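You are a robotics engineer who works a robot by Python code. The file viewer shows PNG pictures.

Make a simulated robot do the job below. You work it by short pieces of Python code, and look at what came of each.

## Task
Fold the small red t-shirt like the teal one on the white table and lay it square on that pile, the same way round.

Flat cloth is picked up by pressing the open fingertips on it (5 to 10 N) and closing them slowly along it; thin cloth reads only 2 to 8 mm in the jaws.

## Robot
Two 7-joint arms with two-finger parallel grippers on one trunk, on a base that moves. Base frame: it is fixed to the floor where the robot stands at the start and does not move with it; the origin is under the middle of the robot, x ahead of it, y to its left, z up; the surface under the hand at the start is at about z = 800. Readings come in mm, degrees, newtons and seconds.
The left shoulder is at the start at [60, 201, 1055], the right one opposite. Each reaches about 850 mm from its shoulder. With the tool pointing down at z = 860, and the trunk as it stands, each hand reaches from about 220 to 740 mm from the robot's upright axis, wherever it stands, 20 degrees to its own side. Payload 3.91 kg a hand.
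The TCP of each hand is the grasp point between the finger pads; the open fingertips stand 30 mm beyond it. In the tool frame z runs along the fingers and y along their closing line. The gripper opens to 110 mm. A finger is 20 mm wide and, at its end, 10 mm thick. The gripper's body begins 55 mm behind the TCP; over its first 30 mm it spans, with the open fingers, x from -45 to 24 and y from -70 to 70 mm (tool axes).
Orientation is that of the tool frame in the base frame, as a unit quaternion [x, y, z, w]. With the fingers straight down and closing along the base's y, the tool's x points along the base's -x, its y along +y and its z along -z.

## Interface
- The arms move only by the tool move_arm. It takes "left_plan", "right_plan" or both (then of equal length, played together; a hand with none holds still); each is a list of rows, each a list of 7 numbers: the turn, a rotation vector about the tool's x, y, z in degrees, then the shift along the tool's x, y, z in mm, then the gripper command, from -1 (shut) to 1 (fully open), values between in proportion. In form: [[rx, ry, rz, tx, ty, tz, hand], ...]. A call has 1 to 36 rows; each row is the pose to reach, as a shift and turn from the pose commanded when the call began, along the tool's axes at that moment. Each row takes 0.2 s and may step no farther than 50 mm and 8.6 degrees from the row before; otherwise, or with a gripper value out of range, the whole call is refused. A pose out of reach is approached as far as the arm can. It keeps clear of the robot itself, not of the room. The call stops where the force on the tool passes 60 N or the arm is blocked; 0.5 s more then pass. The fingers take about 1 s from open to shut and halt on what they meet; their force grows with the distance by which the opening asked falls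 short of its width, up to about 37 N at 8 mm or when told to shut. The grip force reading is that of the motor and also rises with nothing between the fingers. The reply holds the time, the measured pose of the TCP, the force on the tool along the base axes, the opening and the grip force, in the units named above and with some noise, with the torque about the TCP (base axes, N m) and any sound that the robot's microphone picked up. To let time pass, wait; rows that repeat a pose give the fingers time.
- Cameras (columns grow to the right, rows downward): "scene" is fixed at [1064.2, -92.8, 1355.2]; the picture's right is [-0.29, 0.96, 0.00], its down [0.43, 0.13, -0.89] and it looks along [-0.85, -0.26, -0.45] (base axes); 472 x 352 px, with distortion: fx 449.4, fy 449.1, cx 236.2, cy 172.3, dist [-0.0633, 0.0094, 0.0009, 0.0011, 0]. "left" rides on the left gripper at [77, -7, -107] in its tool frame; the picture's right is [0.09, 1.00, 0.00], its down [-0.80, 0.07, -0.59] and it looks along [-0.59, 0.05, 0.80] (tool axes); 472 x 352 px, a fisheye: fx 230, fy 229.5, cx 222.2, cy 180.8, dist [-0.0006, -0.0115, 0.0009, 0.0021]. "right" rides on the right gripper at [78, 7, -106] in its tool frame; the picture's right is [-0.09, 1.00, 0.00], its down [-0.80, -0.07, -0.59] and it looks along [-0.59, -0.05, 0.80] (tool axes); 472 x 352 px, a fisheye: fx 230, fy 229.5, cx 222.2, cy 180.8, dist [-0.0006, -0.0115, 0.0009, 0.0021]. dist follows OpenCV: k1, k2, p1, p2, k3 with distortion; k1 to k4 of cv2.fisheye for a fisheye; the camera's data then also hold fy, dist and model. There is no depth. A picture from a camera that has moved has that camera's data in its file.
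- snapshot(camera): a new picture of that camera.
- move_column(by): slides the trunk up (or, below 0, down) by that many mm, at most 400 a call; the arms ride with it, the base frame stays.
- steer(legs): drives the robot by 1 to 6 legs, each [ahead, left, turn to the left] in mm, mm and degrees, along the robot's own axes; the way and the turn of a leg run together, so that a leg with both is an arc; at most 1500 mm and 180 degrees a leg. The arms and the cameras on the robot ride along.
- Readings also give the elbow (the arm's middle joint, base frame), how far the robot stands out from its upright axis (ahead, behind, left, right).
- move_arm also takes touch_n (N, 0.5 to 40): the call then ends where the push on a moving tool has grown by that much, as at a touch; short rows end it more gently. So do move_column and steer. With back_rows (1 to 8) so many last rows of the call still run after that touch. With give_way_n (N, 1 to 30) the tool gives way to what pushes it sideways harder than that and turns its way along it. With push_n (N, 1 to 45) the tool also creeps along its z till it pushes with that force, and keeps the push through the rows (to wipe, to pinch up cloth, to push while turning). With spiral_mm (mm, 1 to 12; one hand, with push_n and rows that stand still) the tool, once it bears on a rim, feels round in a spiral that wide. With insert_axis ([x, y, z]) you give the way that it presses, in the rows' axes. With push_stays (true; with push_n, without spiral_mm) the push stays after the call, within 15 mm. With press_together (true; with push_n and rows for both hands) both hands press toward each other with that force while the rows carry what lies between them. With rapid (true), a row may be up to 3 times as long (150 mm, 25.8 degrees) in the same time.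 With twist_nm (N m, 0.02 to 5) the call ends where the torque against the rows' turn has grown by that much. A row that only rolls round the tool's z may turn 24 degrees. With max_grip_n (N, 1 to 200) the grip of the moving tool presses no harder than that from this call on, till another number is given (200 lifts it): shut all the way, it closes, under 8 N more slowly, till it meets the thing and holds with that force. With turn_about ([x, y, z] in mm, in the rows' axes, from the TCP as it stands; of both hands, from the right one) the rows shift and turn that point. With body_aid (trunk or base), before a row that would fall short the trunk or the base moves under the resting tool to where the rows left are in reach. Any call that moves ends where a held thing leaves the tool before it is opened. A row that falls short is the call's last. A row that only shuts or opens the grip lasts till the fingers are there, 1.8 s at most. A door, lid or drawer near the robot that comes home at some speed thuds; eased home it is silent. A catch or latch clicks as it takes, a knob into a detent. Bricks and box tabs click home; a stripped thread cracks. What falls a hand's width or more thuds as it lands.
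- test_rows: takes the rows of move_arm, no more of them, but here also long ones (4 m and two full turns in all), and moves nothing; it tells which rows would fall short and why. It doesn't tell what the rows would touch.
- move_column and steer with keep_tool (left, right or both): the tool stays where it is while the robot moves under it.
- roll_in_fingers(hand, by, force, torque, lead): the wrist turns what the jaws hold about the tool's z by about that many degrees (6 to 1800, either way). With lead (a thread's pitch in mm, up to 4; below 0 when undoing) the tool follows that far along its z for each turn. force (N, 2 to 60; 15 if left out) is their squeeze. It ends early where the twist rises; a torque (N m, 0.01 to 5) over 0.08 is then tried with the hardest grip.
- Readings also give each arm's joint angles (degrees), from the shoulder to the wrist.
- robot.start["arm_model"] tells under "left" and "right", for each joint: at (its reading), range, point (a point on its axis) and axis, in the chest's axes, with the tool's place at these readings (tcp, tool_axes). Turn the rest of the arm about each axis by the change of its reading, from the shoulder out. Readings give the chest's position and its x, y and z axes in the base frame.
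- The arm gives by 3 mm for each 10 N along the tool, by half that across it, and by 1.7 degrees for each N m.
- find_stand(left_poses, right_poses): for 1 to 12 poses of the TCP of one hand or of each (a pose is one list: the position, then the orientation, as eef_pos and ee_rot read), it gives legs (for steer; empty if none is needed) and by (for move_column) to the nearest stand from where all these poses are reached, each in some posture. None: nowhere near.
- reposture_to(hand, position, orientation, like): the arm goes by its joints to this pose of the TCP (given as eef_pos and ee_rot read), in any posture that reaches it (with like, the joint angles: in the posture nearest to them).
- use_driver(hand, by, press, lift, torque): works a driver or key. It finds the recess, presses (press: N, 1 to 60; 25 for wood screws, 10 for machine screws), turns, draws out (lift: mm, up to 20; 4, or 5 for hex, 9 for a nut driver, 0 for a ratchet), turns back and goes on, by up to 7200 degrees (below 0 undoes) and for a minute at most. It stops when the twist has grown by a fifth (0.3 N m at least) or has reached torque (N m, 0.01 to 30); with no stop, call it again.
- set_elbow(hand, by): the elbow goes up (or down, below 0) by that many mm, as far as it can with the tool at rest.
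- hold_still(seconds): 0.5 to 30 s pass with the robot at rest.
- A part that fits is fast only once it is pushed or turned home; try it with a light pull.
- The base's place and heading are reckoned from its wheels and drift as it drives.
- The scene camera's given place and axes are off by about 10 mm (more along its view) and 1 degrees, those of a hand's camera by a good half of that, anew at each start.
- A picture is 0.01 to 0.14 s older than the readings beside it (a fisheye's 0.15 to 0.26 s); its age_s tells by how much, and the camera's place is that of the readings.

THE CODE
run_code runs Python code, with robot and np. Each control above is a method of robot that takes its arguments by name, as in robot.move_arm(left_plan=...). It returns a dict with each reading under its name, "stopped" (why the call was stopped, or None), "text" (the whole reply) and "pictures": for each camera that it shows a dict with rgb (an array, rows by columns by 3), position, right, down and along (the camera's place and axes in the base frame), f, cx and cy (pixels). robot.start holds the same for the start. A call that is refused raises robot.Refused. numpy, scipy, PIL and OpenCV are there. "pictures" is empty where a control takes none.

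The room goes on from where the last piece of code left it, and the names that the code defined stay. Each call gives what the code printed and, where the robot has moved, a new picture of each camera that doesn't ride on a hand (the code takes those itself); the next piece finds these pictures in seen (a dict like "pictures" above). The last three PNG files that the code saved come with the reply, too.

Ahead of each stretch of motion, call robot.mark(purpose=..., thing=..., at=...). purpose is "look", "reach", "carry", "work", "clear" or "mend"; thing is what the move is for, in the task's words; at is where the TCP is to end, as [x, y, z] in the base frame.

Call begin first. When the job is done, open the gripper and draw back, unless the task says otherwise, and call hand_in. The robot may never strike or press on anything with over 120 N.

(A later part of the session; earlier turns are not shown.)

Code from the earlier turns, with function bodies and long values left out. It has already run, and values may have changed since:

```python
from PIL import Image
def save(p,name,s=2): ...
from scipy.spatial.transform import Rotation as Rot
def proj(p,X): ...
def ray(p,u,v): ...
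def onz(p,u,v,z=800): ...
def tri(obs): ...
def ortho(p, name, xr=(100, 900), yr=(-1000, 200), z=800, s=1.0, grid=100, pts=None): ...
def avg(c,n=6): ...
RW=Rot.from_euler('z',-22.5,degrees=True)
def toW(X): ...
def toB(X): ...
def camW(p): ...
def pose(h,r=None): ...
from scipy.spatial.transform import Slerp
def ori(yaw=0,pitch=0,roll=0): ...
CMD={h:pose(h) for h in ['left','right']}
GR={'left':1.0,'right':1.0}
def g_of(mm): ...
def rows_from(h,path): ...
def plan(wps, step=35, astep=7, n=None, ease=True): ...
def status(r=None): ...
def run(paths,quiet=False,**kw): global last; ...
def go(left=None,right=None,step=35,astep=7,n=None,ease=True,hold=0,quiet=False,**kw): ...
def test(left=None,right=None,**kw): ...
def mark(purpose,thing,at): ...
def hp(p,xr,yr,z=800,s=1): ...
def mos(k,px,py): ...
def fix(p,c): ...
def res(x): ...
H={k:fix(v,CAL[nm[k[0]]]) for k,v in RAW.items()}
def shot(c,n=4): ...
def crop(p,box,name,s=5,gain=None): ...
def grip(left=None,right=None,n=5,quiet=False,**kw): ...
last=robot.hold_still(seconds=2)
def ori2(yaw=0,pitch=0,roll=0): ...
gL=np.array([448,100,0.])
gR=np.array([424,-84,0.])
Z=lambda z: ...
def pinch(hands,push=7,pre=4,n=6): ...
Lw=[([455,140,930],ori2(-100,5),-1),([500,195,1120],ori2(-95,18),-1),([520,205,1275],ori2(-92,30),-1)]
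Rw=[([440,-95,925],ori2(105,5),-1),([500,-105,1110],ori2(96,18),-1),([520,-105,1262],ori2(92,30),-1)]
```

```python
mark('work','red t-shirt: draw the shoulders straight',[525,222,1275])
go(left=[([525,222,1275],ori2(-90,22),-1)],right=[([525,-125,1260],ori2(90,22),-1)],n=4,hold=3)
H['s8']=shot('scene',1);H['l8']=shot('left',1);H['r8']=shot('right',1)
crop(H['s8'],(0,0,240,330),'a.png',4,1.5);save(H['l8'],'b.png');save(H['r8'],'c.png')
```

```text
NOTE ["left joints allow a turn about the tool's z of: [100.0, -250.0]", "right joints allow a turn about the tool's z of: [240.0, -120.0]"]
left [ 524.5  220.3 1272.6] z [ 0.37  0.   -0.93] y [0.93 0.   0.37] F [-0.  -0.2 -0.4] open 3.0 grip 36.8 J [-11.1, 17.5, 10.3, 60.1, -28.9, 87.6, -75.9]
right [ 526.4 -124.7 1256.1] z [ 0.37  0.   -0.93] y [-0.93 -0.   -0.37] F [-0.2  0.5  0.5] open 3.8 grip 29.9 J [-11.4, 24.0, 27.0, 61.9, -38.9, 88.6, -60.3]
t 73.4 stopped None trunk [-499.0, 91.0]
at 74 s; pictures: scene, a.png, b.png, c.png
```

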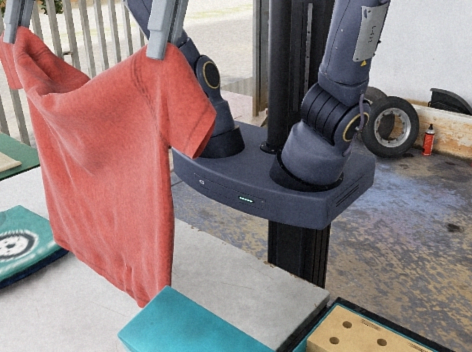

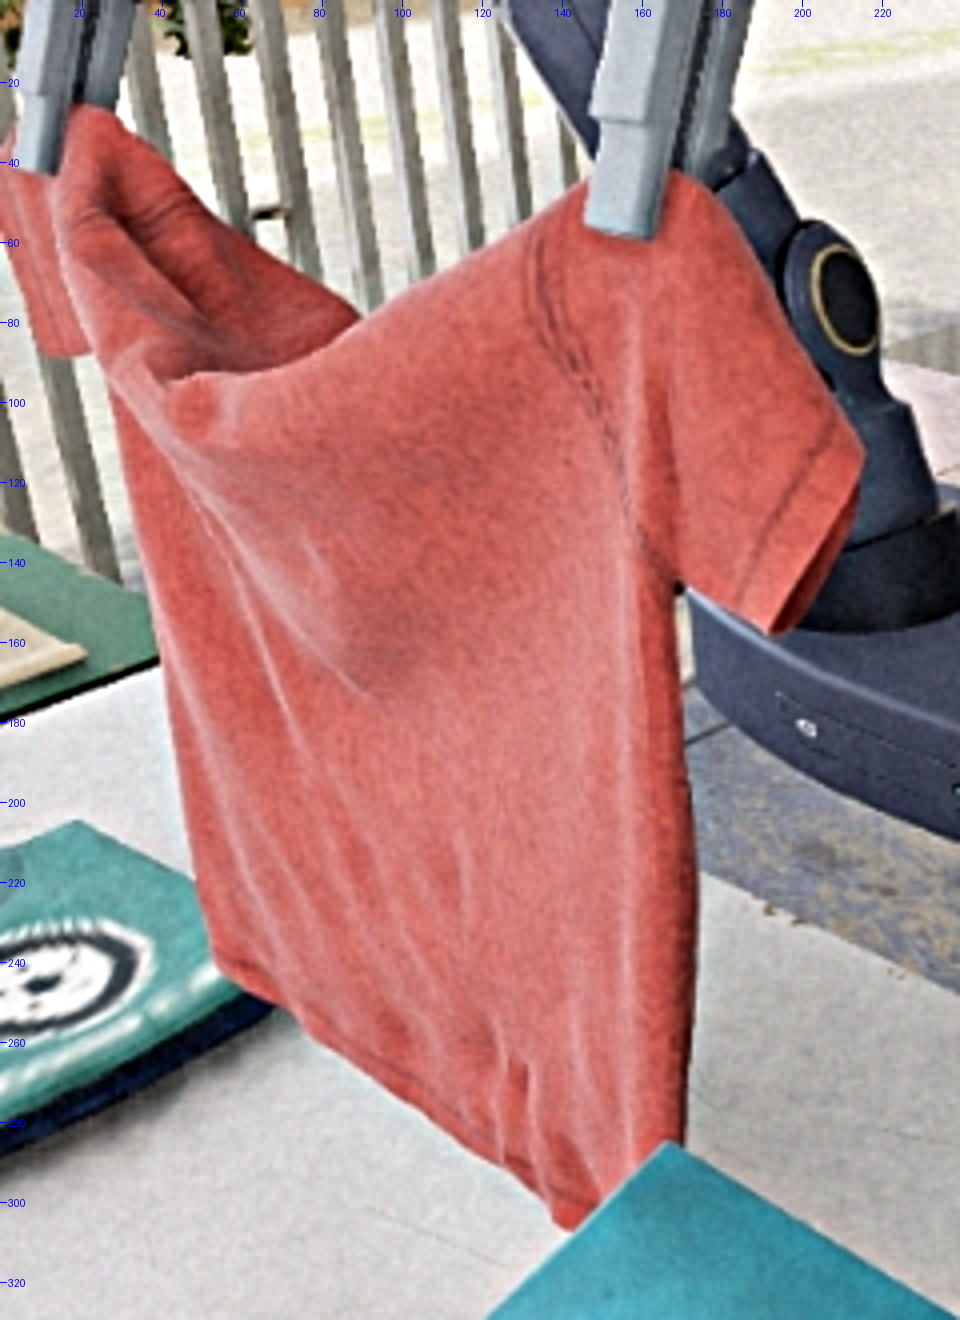

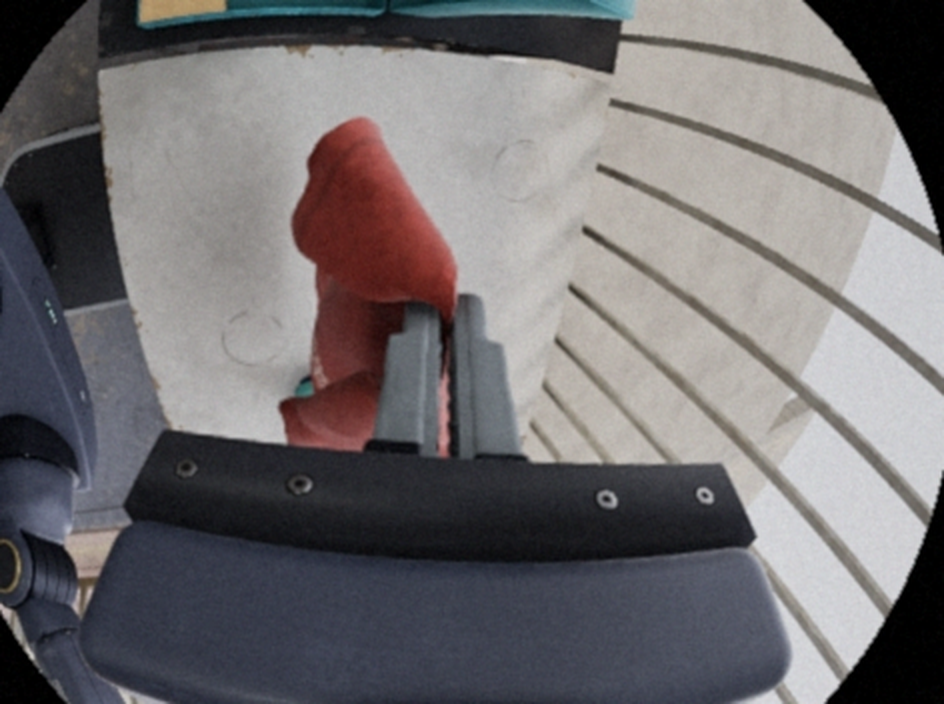

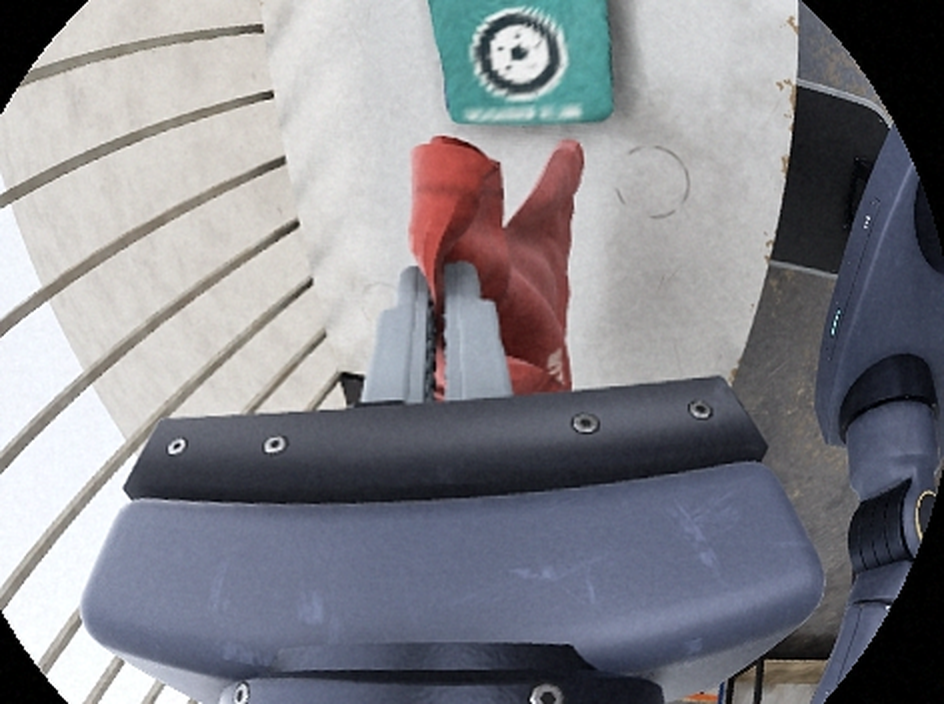

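```python
def onx(p,u,v,x):
    d=ray(p,u,v); return p['position']+d*(x-p['position'][0])/d[0]
for xx in (500,520,540): print(xx,[onx(H['s8'],*uv,xx).round() for uv in [(142,306),(52,237),(100,273),(169,145),(215,113),(193,157)]])
print(tri([(H['s8'],52,237),(H['r8'],287,70)]))
Lw=[([680,232,1272],ori2(-90,45),-1),([760,232,1245],ori2(-90,58),-1),([745,232,1190],ori2(-90,55),-1),([620,232,1075],ori2(-92,42),-1),([480,232,950],ori2(-96,28),-1),([385,230,880],ori2(-100,18),-1)]
Rw=[([680,-128,1257],ori2(90,45),-1),([760,-128,1230],ori2(90,58),-1),([748,-128,1178],ori2(90,55),-1),([625,-128,1068],ori2(92,42),-1),([490,-128,948],ori2(96,28),-1),([400,-128,880],ori2(100,18),-1)]
test(left=Lw,right=Rw)
```

```text
500 [array([500.,  69., 763.]), array([ 500., -237.,  786.]), array([500., -59., 776.]), array([ 500.,  185., 1118.]), array([ 500.,  271., 1181.]), array([ 500.,  230., 1113.])]
520 [array([520.,  98., 795.]), array([ 520., -191.,  816.]), array([520., -22., 807.]), array([ 520.,  208., 1131.]), array([ 520.,  289., 1191.]), array([ 520.,  250., 1126.])]
540 [array([540., 127., 827.]), array([ 540., -145.,  847.]), array([540.,  14., 838.]), array([ 540.,  231., 1144.]), array([ 540.,  308., 1200.]), array([ 540.,  271., 1139.])]
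(array([ 543.60534879, -115.59374138,  864.58822922]), [8.5, 8.5])
24 rows; every row is in reach
at 74 s; pictures: scene
```

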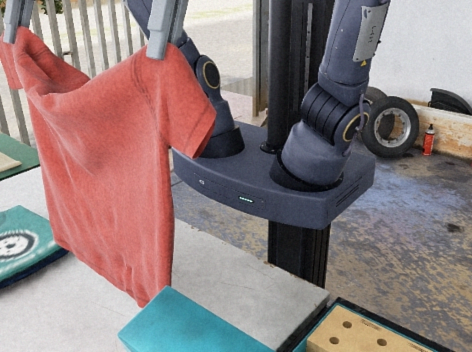

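```python
Lw=[([660,236,1275],ori2(-90,42),-1),([750,238,1250],ori2(-90,56),-1),([740,238,1195],ori2(-90,54),-1),([610,238,1075],ori2(-92,42),-1),([465,238,950],ori2(-98,30),-1),([352,238,872],ori2(-104,22),-1)]
Rw=[([660,-122,1250],ori2(90,42),-1),([750,-122,1222],ori2(90,56),-1),([742,-122,1168],ori2(90,54),-1),([618,-122,1056],ori2(92,42),-1),([482,-122,942],ori2(98,30),-1),([377,-122,872],ori2(104,22),-1)]
test(left=Lw,right=Rw)
mark('carry','red t-shirt: lay it flat, print down',[352,238,872])
go(left=Lw,right=Rw,step=27,hold=1)
H['s9']=shot('scene',2);H['l9']=shot('left',1);H['r9']=shot('right',1)
crop(H['s9'],(0,130,330,352),'a.png',4,1.5);save(H['l9'],'b.png');save(H['r9'],'c.png')
```

```text
24 rows; every row is in reach
NOTE ["left joints allow a turn about the tool's z of: [220.0, -180.0]", "right joints allow a turn about the tool's z of: [170.0, -250.0]"]
left [350.3 237.3 870.7] z [ 0.37  0.01 -0.93] y [ 0.9  -0.24  0.36] F [ 0.3  0.  -0.2] open 3.0 grip 37.4 J [-4.4, 21.4, -13.4, 141.8, -124.1, 13.6, 7.6]
right [ 376.2 -121.9  869.2] z [ 0.37  0.   -0.93] y [-0.9  -0.24 -0.36] F [-0.3 -0.1  0.9] open 3.8 grip 29.8 J [-11.2, 33.2, 7.1, 134.7, -99.2, 28.5, 4.6]
t 80.6 stopped None trunk [-499.0, 91.0]
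at 81 s; pictures: scene, a.png, b.png, c.png
```

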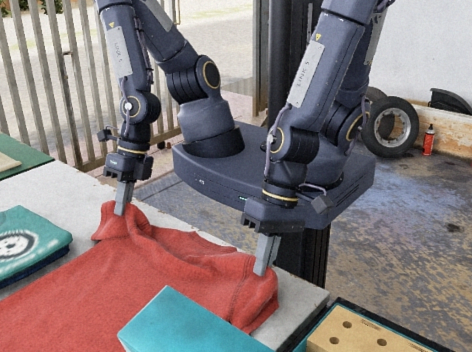

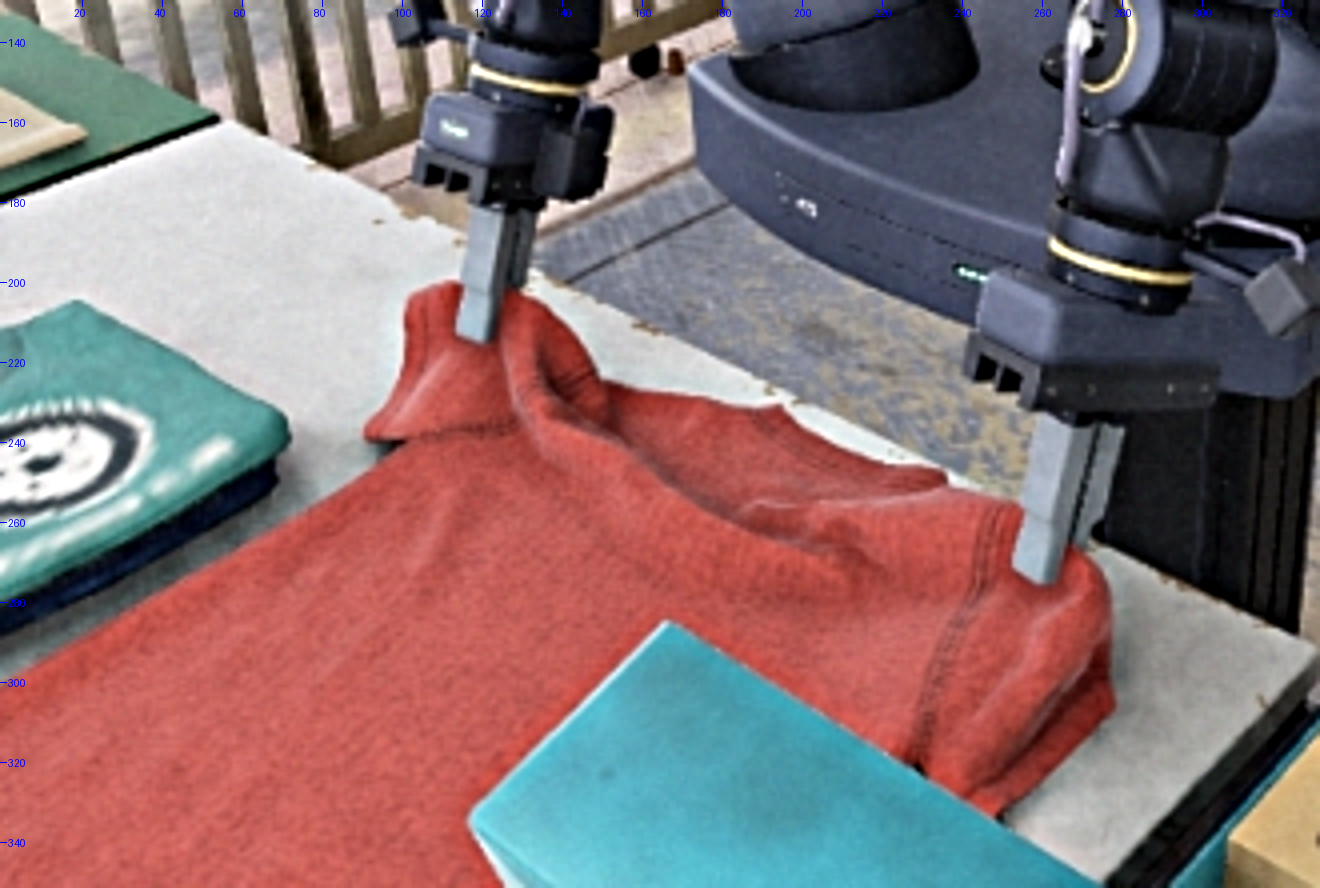

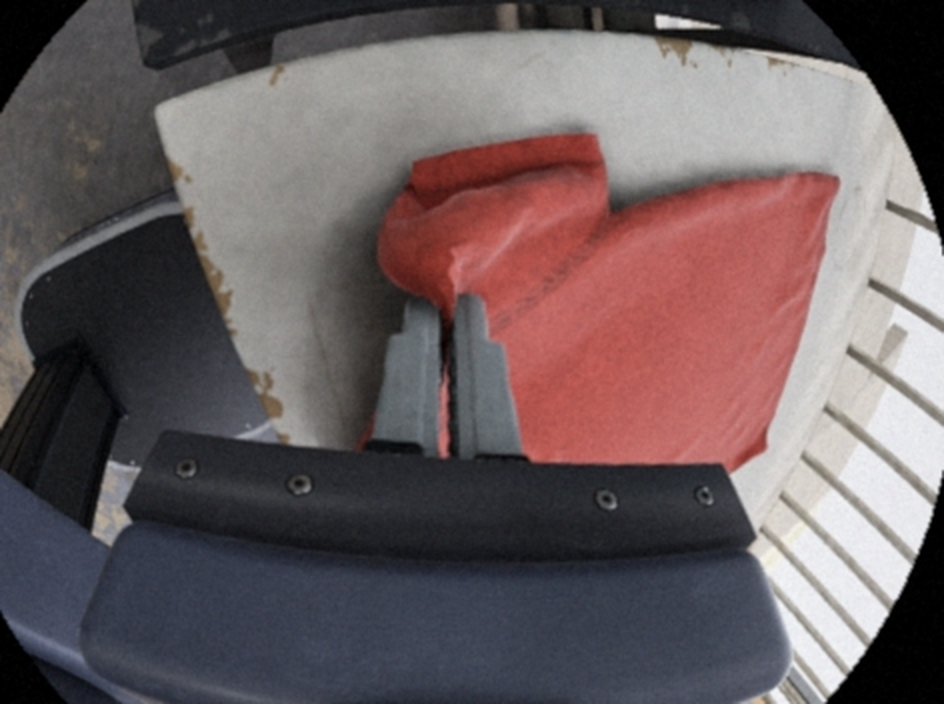

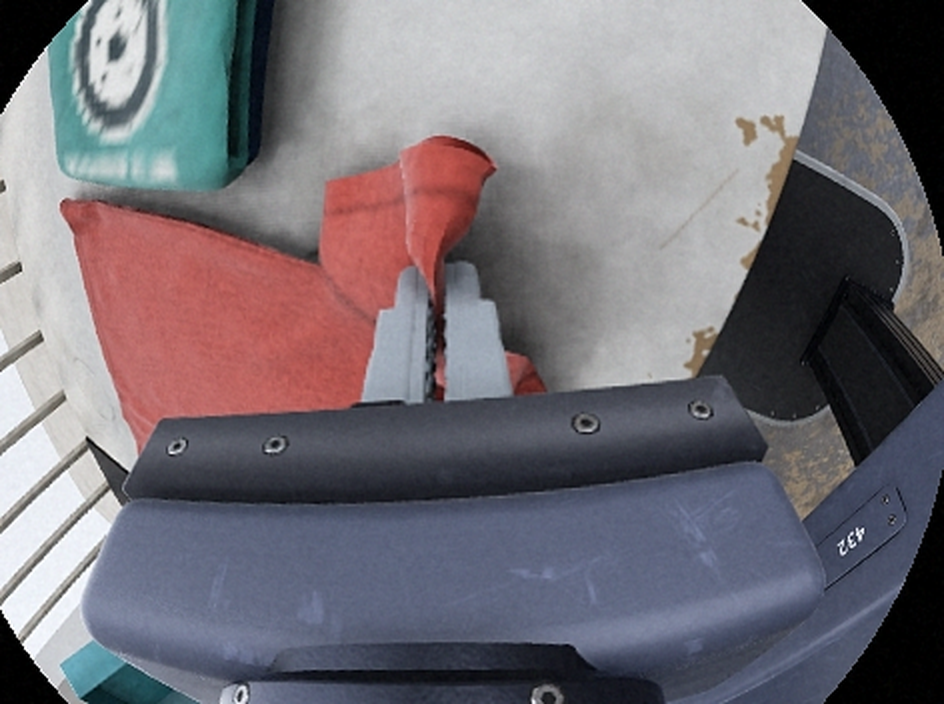

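```python
XR=(250,820);YR=(-200,360)
ortho(H['s9'],'a.png',xr=XR,yr=YR,z=803,s=1.5,grid=50)
ortho(H['l9'],'b.png',xr=XR,yr=YR,z=803,s=1.5,grid=50)
ortho(H['r9'],'c.png',xr=XR,yr=YR,z=803,s=1.5,grid=50)
```

```text
at 81 s; pictures: a.png, b.png, c.png
```

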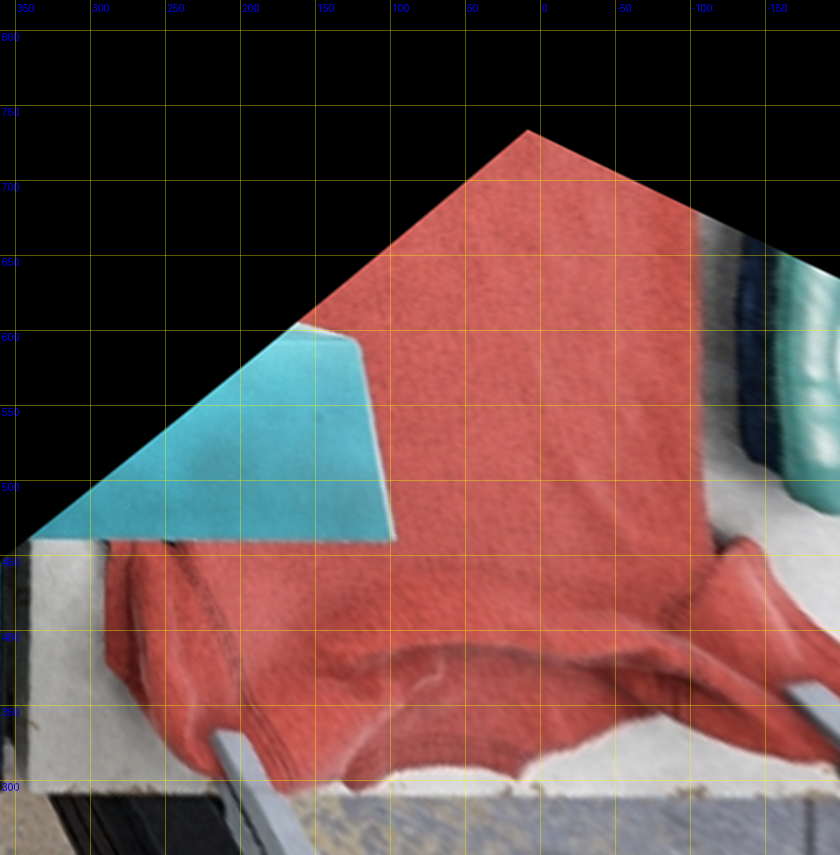

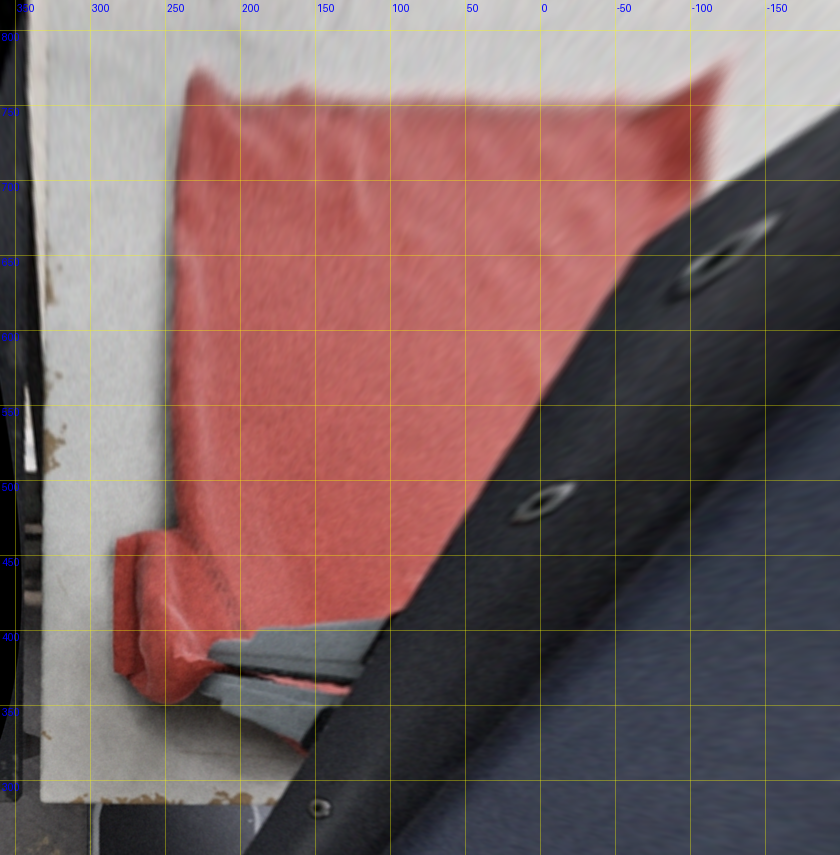

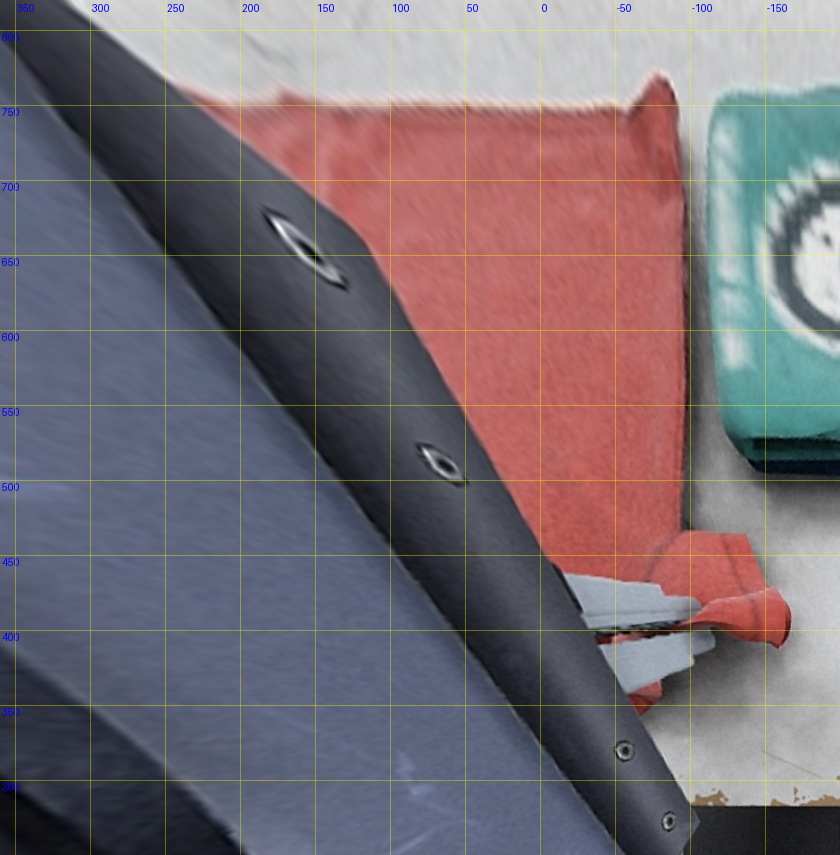

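```python
mark('carry','red t-shirt: lay it flat, print down',[350,248,838])
go(left=[([350,248,838],ori2(-108,22),-1)],right=[([372,-132,838],ori2(108,22),-1)],n=4,quiet=True)
mark('clear','red t-shirt',[420,215,1080])
go(left=[(None,None,g_of(36))],right=[(None,None,g_of(36))],n=1,quiet=True)
Lw=[([345,248,900],ori2(-100,15),g_of(45)),([400,225,1030],ori2(-40,5),g_of(80)),([440,210,1090],ori2(0,0),1)]
Rw=[([365,-132,900],ori2(100,15),g_of(45)),([420,-110,1030],ori2(40,5),g_of(80)),([460,-70,1090],ori2(0,0),1)]
go(left=Lw,right=Rw,astep=8)
H['s10']=shot('scene',3);H['l10']=shot('left',4);H['r10']=shot('right',4)
XR=(250,820);YR=(-230,360)
for k,n_ in (('l10','a'),('r10','b'),('s10','c')): ortho(H[k],n_+'.png',xr=XR,yr=YR,z=803,s=1.6,grid=50)
```

```text
NOTE ["left joints allow a turn about the tool's z of: [210.0, -230.0]", "right joints allow a turn about the tool's z of: [200.0, -240.0]"]
NOTE ["left joints allow a turn about the tool's z of: [210.0, -230.0]", "right joints allow a turn about the tool's z of: [200.0, -240.0]"]
NOTE ["left joints allow a turn about the tool's z of: [330.0, -40.0]", "right joints allow a turn about the tool's z of: [170.0, -230.0]"]
left [ 439.   208.4 1087.4] z [-0.01  0.01 -1.  ] y [-0.    1.    0.01] F [0.3 0.  0. ] open 109.8 grip 0.1 J [-59.9, 68.8, -112.3, 93.2, -129.4, -95.5, 135.4]
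right [ 459.9  -70.3 1086.2] z [-0. -0. -1.] y [ 0.  1. -0.] F [ 0.3 -0.1  0.1] open 109.8 grip 0.1 J [-21.8, 28.4, 7.9, 84.3, -21.7, 78.6, 35.5]
t 87.3 stopped None trunk [-499.0, 91.0]
at 87 s; pictures: scene, a.png, b.png, c.png
```

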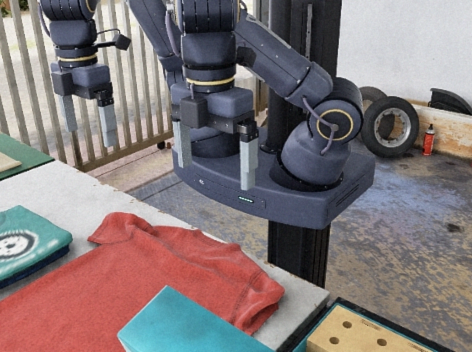

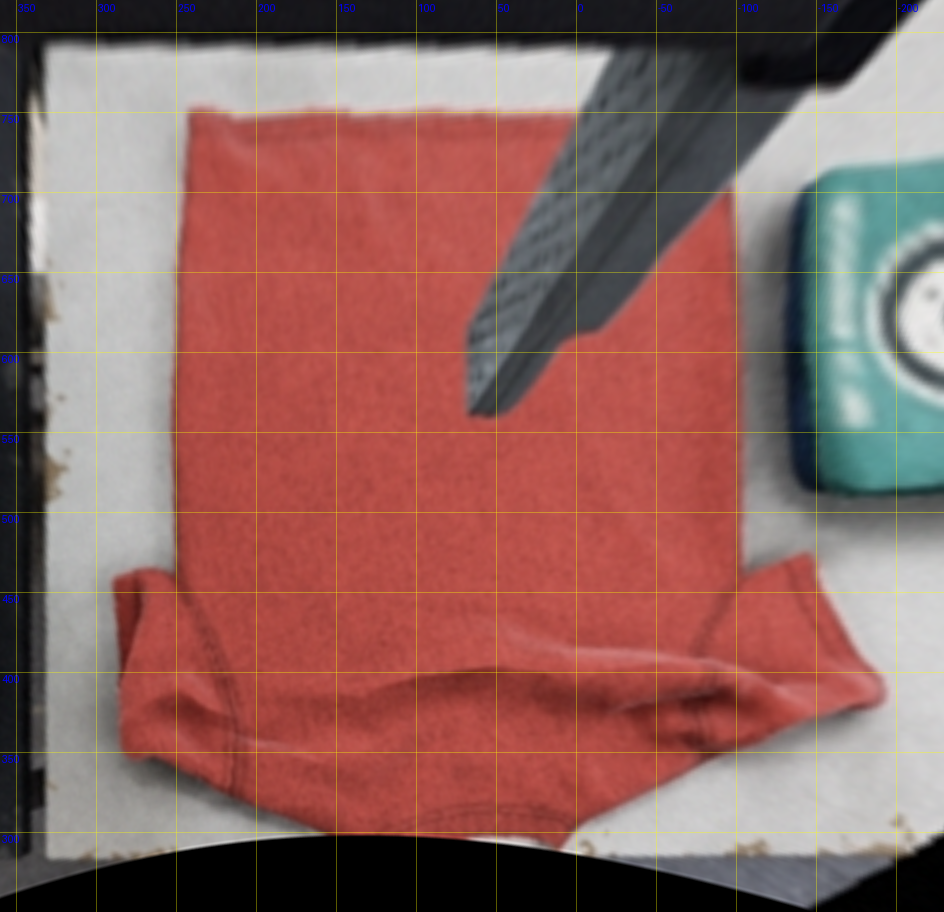

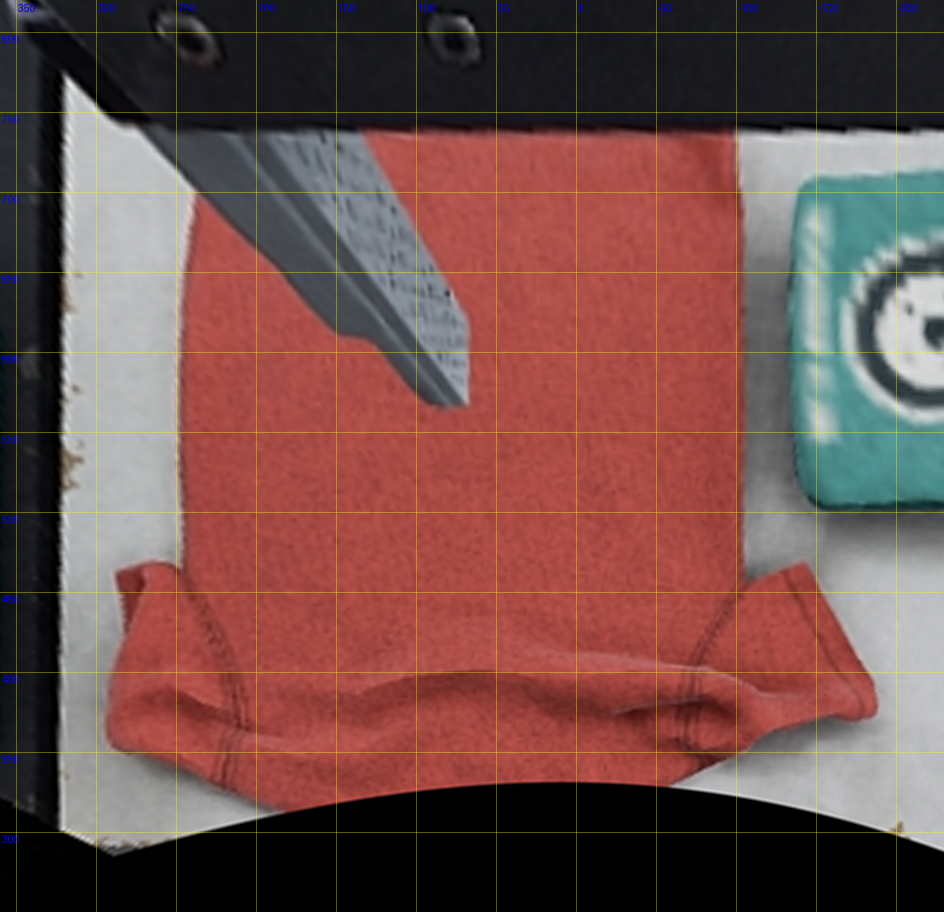

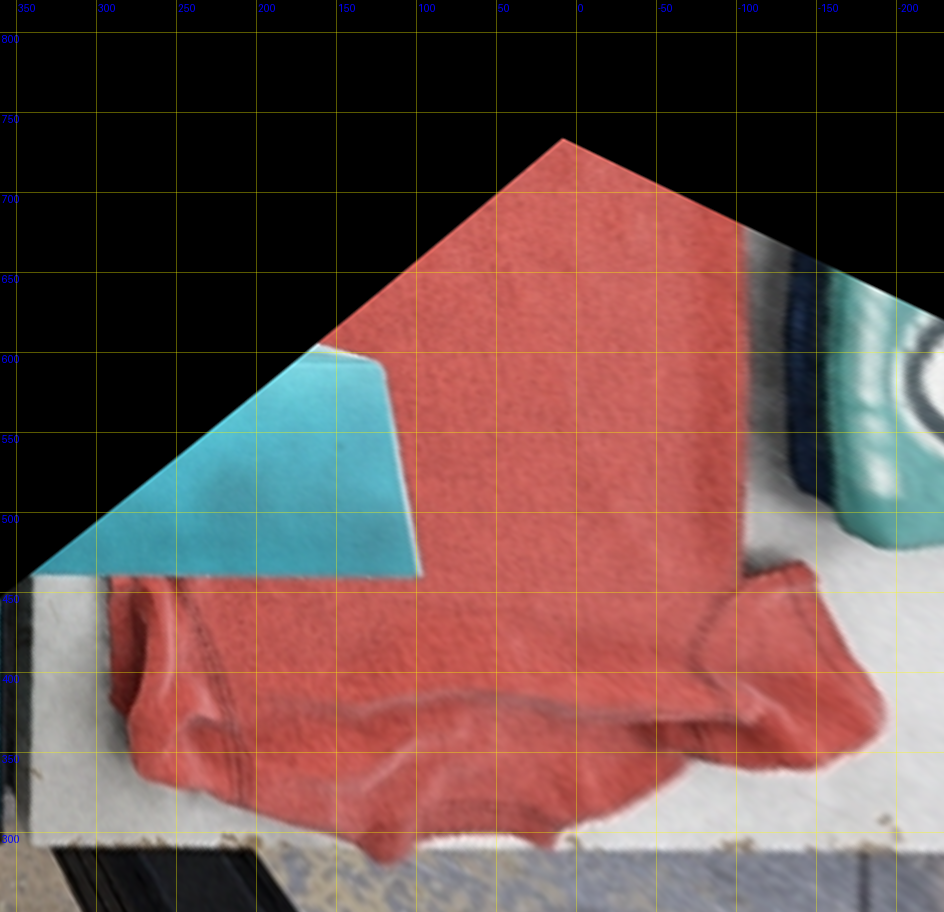

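```python
ortho(H['r2'],'a.png',xr=(460,740),yr=(-400,-100),z=830,s=3,grid=50)
a=crop(H['l10'],(170,20,290,120),None,6,1.8); b=crop(H['s10'],(200,250,300,345),None,6,1.8)
I=Image.new('RGB',(a.width+b.width,a.height)); I.paste(a,(0,0)); I.paste(b,(a.width,0)); I.save('b.png')
a=crop(H['r10'],(130,0,250,100),None,6,1.8); b=crop(H['s10'],(75,195,175,275),None,6,1.8)
I=Image.new('RGB',(a.width+b.width,a.height)); I.paste(a,(0,0)); I.paste(b,(a.width,0)); I.save('c.png')
print(last['left_elbow'],toW(last['left_elbow']),toW(last['right_elbow']))
```

```text
[231.0, -399.0, 1263.0] [ 217.47630244  -11.55499364 1263.        ] [ 208.44767935 -245.84431044 1354.        ]
at 87 s; pictures: a.png, b.png, c.png
```

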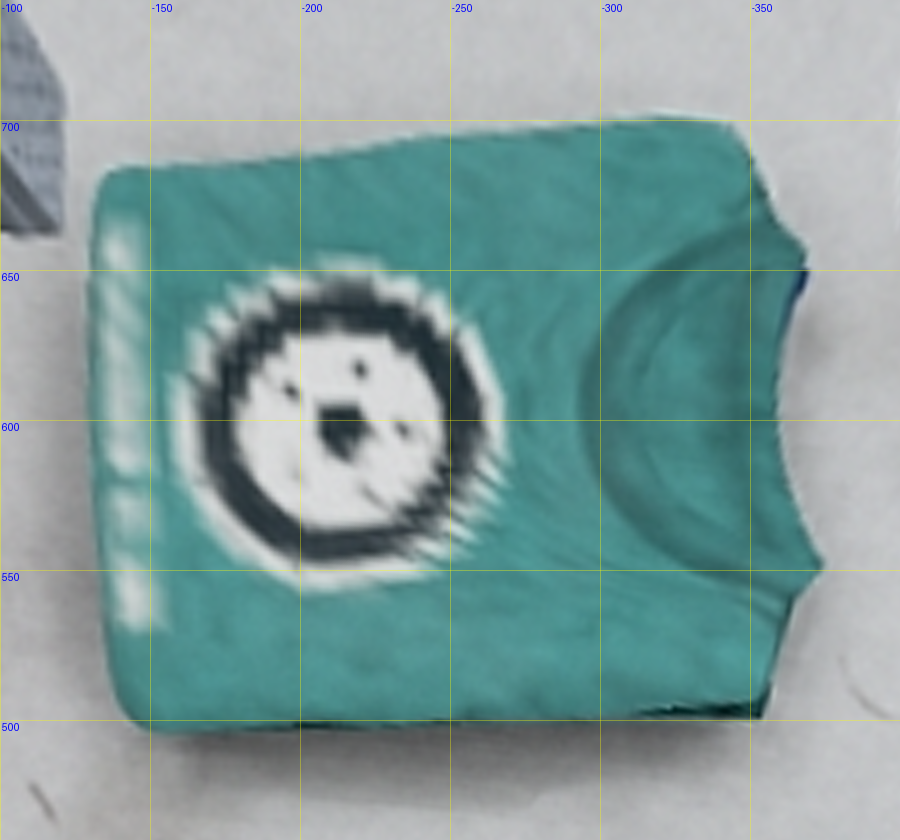

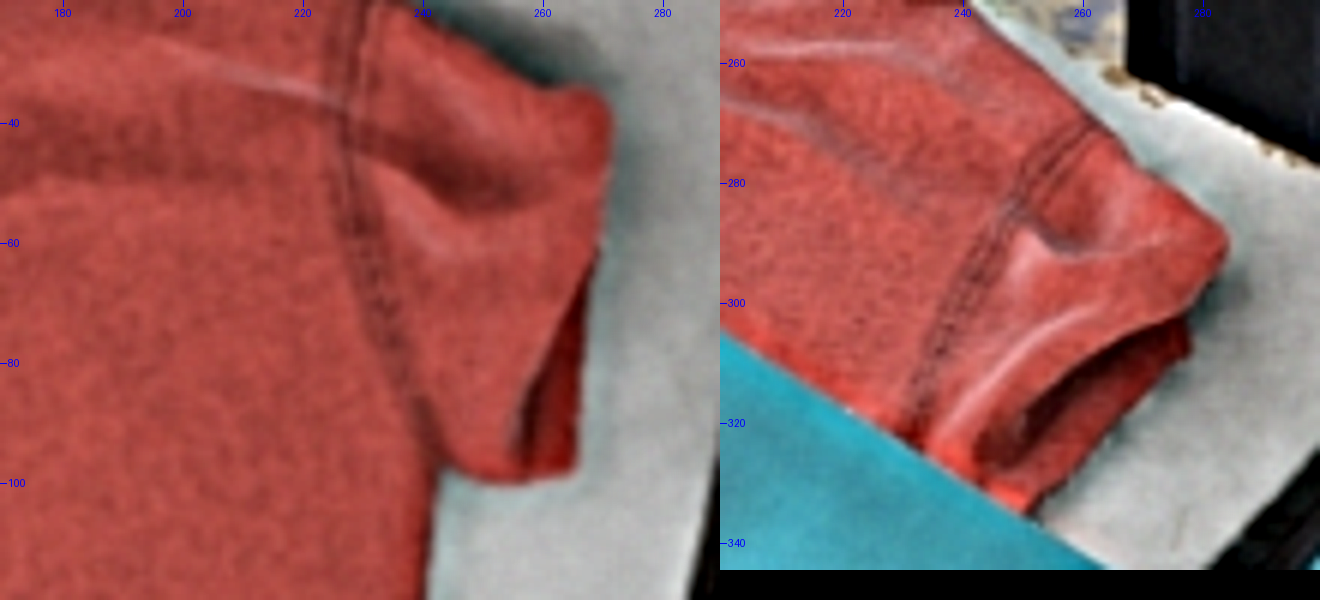

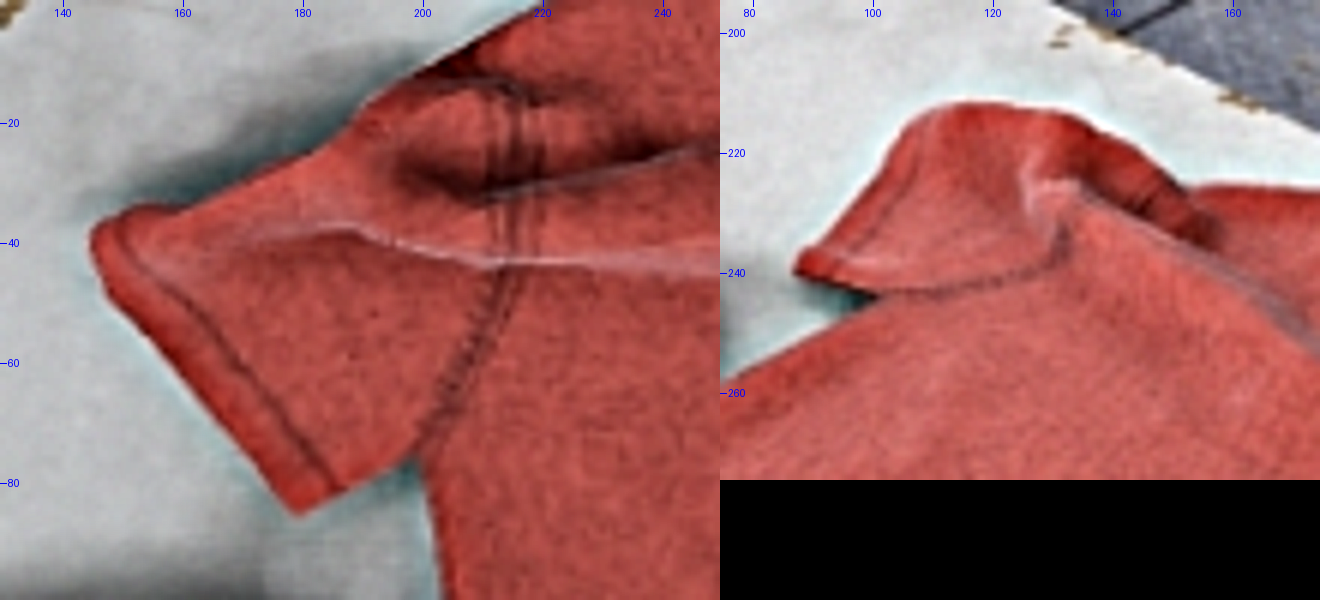

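```python
def basepose():
    b=last['robot x, y, heading']; p=toW([b[0],b[1],0]); return np.array([p[0],p[1],b[2]+22.5])
def drive(x,y,th,**kw):
    global last
    b=basepose(); d=Rot.from_euler('z',-b[2],degrees=True).apply([x-b[0],y-b[1],0])[:2]; t=np.radians(th-b[2])
    M=np.eye(2) if abs(t)<1e-3 else np.array([[np.sin(t)/t,-(1-np.cos(t))/t],[(1-np.cos(t))/t,np.sin(t)/t]])
    a=np.linalg.solve(M,d)
    last=robot.steer(legs=[[float(a[0]),float(a[1]),float(th-b[2])]],**kw)
    for h in CMD: CMD[h]=pose(h)
    print('base',basepose().round(1),last['stopped'],[l for l in last['text'].split('\n') if not l.startswith(('left','right','t:','trunk travel','robot x','chest'))])
def reposture(h,p,r_,like):
    global last
    last=robot.reposture_to(hand=h,position=[float(v) for v in toB(p)],orientation=[float(v) for v in (RW*r_).as_quat()],like=like)
    CMD[h]=pose(h); status()
mark('reach','red t-shirt right hem corner and sleeve',[533,72,1087])
drive(50,10,-18)
status()
```

```text
base [ 48.4   8.7 -18.3] None ['stands out: [510.0, 290.0, 300.0, 320.0]']
left [ 530.1   72.  1087.7] z [-0.    0.01 -1.  ] y [0.31 0.95 0.01] F [ 0.1  0.2 -0.2] open 109.8 grip 0.1 J [-60.0, 68.7, -112.3, 93.3, -129.4, -95.4, 135.2]
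right [ 464.1 -199.  1087.1] z [ 0.  0. -1.] y [0.31 0.95 0.  ] F [0.4 0.4 0.5] open 109.8 grip 0.1 J [-21.8, 28.3, 8.0, 84.3, -21.7, 78.6, 35.4]
t 88.8 stopped None trunk [-498.0, 92.0]
at 89 s; pictures: scene
```

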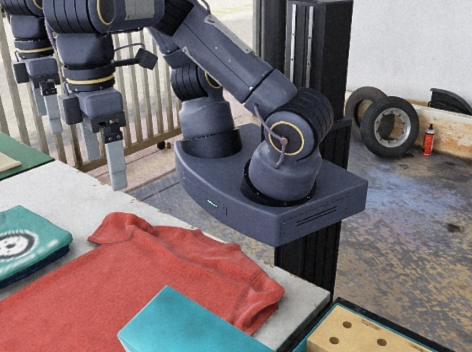

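```python
mark('reach','red t-shirt right hem corner',[650,-10,1040])
reposture('left',np.array([650,-10,1040.]),ori2(0,5),[-20,45,-9,60,-15,80,15])
H['s11']=shot('scene',3);H['l11']=shot('left',4);H['r11']=shot('right',4)
for k,n_ in (('l11','a'),('r11','b')): ortho(H[k],n_+'.png',xr=XR,yr=YR,z=803,s=1.6,grid=50)
```

```text
left [ 649.7   -9.9 1040. ] z [ 0.09  0.   -1.  ] y [-0.  1.  0.] F [ 0.2 -0.1 -0.3] open 109.8 grip 0.1 J [-24.4, 40.4, -22.4, 69.5, -8.4, 70.3, 27.4]
right [ 465.2 -198.9 1086.6] z [-0. -0. -1.] y [ 0.31  0.95 -0.  ] F [ 0.2 -0.5  0.4] open 109.8 grip 0.1 J [-21.8, 28.4, 7.9, 84.3, -21.7, 78.6, 35.4]
t 94.7 stopped None trunk [-498.0, 92.0]
at 95 s; pictures: scene, a.png, b.png
```

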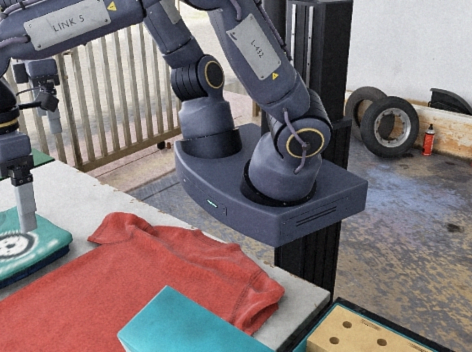

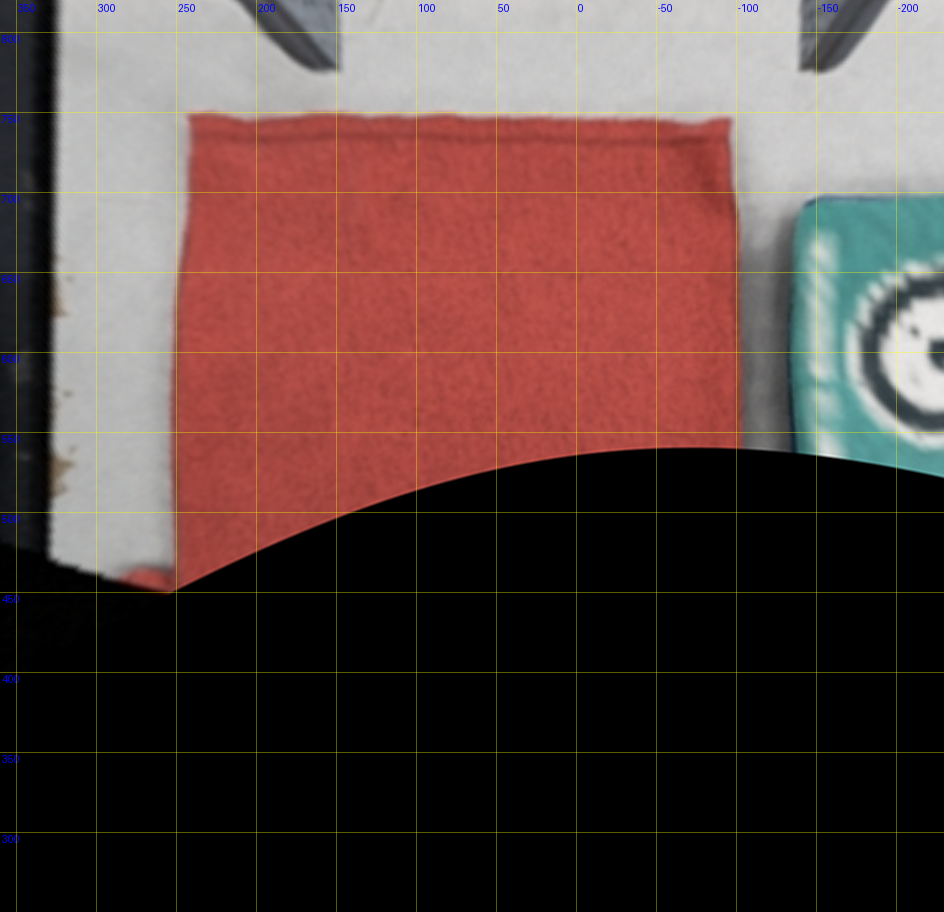

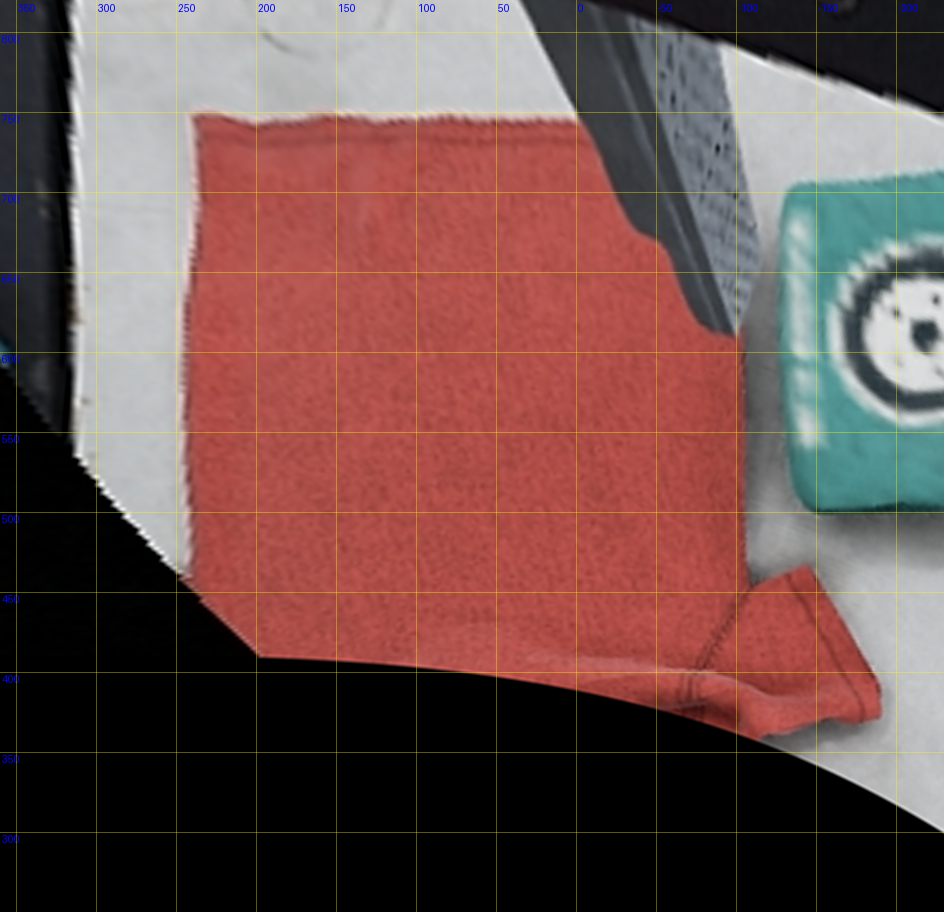

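```python
def tcp(tip,r_): return np.asarray(tip,float)-30*r_.apply([0,0,1])
oF=ori2(0,6); oN=ori2(26,0)
Fc=np.array([722,-88,807.]); Nc=np.array([412,-162,807.])
Fi=np.array([722,-66,802.]); Ni=np.array([402,-142,802.])
def arc(a,b,hgt,o0,o1,k=5,g=-1):
    out=[]; S=Slerp([0,1],Rot.concatenate([o0,o1]))
    for i in range(1,k+1):
        ph=np.pi*i/k; s=(1-np.cos(ph))/2; o=S(i/k)
        out.append((tcp(a+(b-a)*s+Z(hgt*np.sin(ph)),o),o,g))
    return out
Lw=[(tcp(Fc+Z(70),oF),oF,g_of(48)),(tcp(Fc,oF),oF,g_of(48))]
Rw=[(tcp(Nc+Z(70),oN),oN,g_of(48)),(tcp(Nc,oN),oN,g_of(48))]
La=arc(Fi,np.array([724,8,812.]),48,oF,ori2(0,6,-15),6); Ra=arc(Ni,np.array([398,84,812.]),98,oN,ori2(-22,0,15),6)
test(left=Lw+La,right=Rw+Ra)
```

```text
19 rows; every row is in reach
at 95 s; pictures: scene
```

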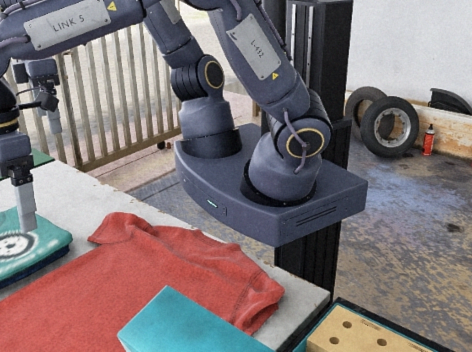

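```python
mark('reach','red t-shirt right hem corner and sleeve',tcp(Fc,oF))
go(left=Lw,right=Rw,step=28)
save(shot('left',1),'a.png');save(shot('right',1),'b.png')
```

```text
NOTE ["left joints allow a turn about the tool's z of: [220.0, -160.0]", "right joints allow a turn about the tool's z of: [240.0, -210.0]"]
left [718.7 -88.7 836.7] z [ 0.1  -0.01 -0.99] y [-0.    1.   -0.01] F [ 0.1  0.1 -0.3] open 47.9 grip 0.0 J [-15.6, 71.9, -19.0, 49.1, -5.0, 57.8, 29.7]
right [ 411.9 -162.   836.3] z [-0.01 -0.   -1.  ] y [-0.44  0.9   0.  ] F [ 0.1 -0.3  0.8] open 47.9 grip 0.1 J [-17.5, 47.9, 5.9, 111.0, -41.0, 36.6, 14.1]
t 97.4 stopped None trunk [-498.0, 92.0]
at 97 s; pictures: scene, a.png, b.png
```

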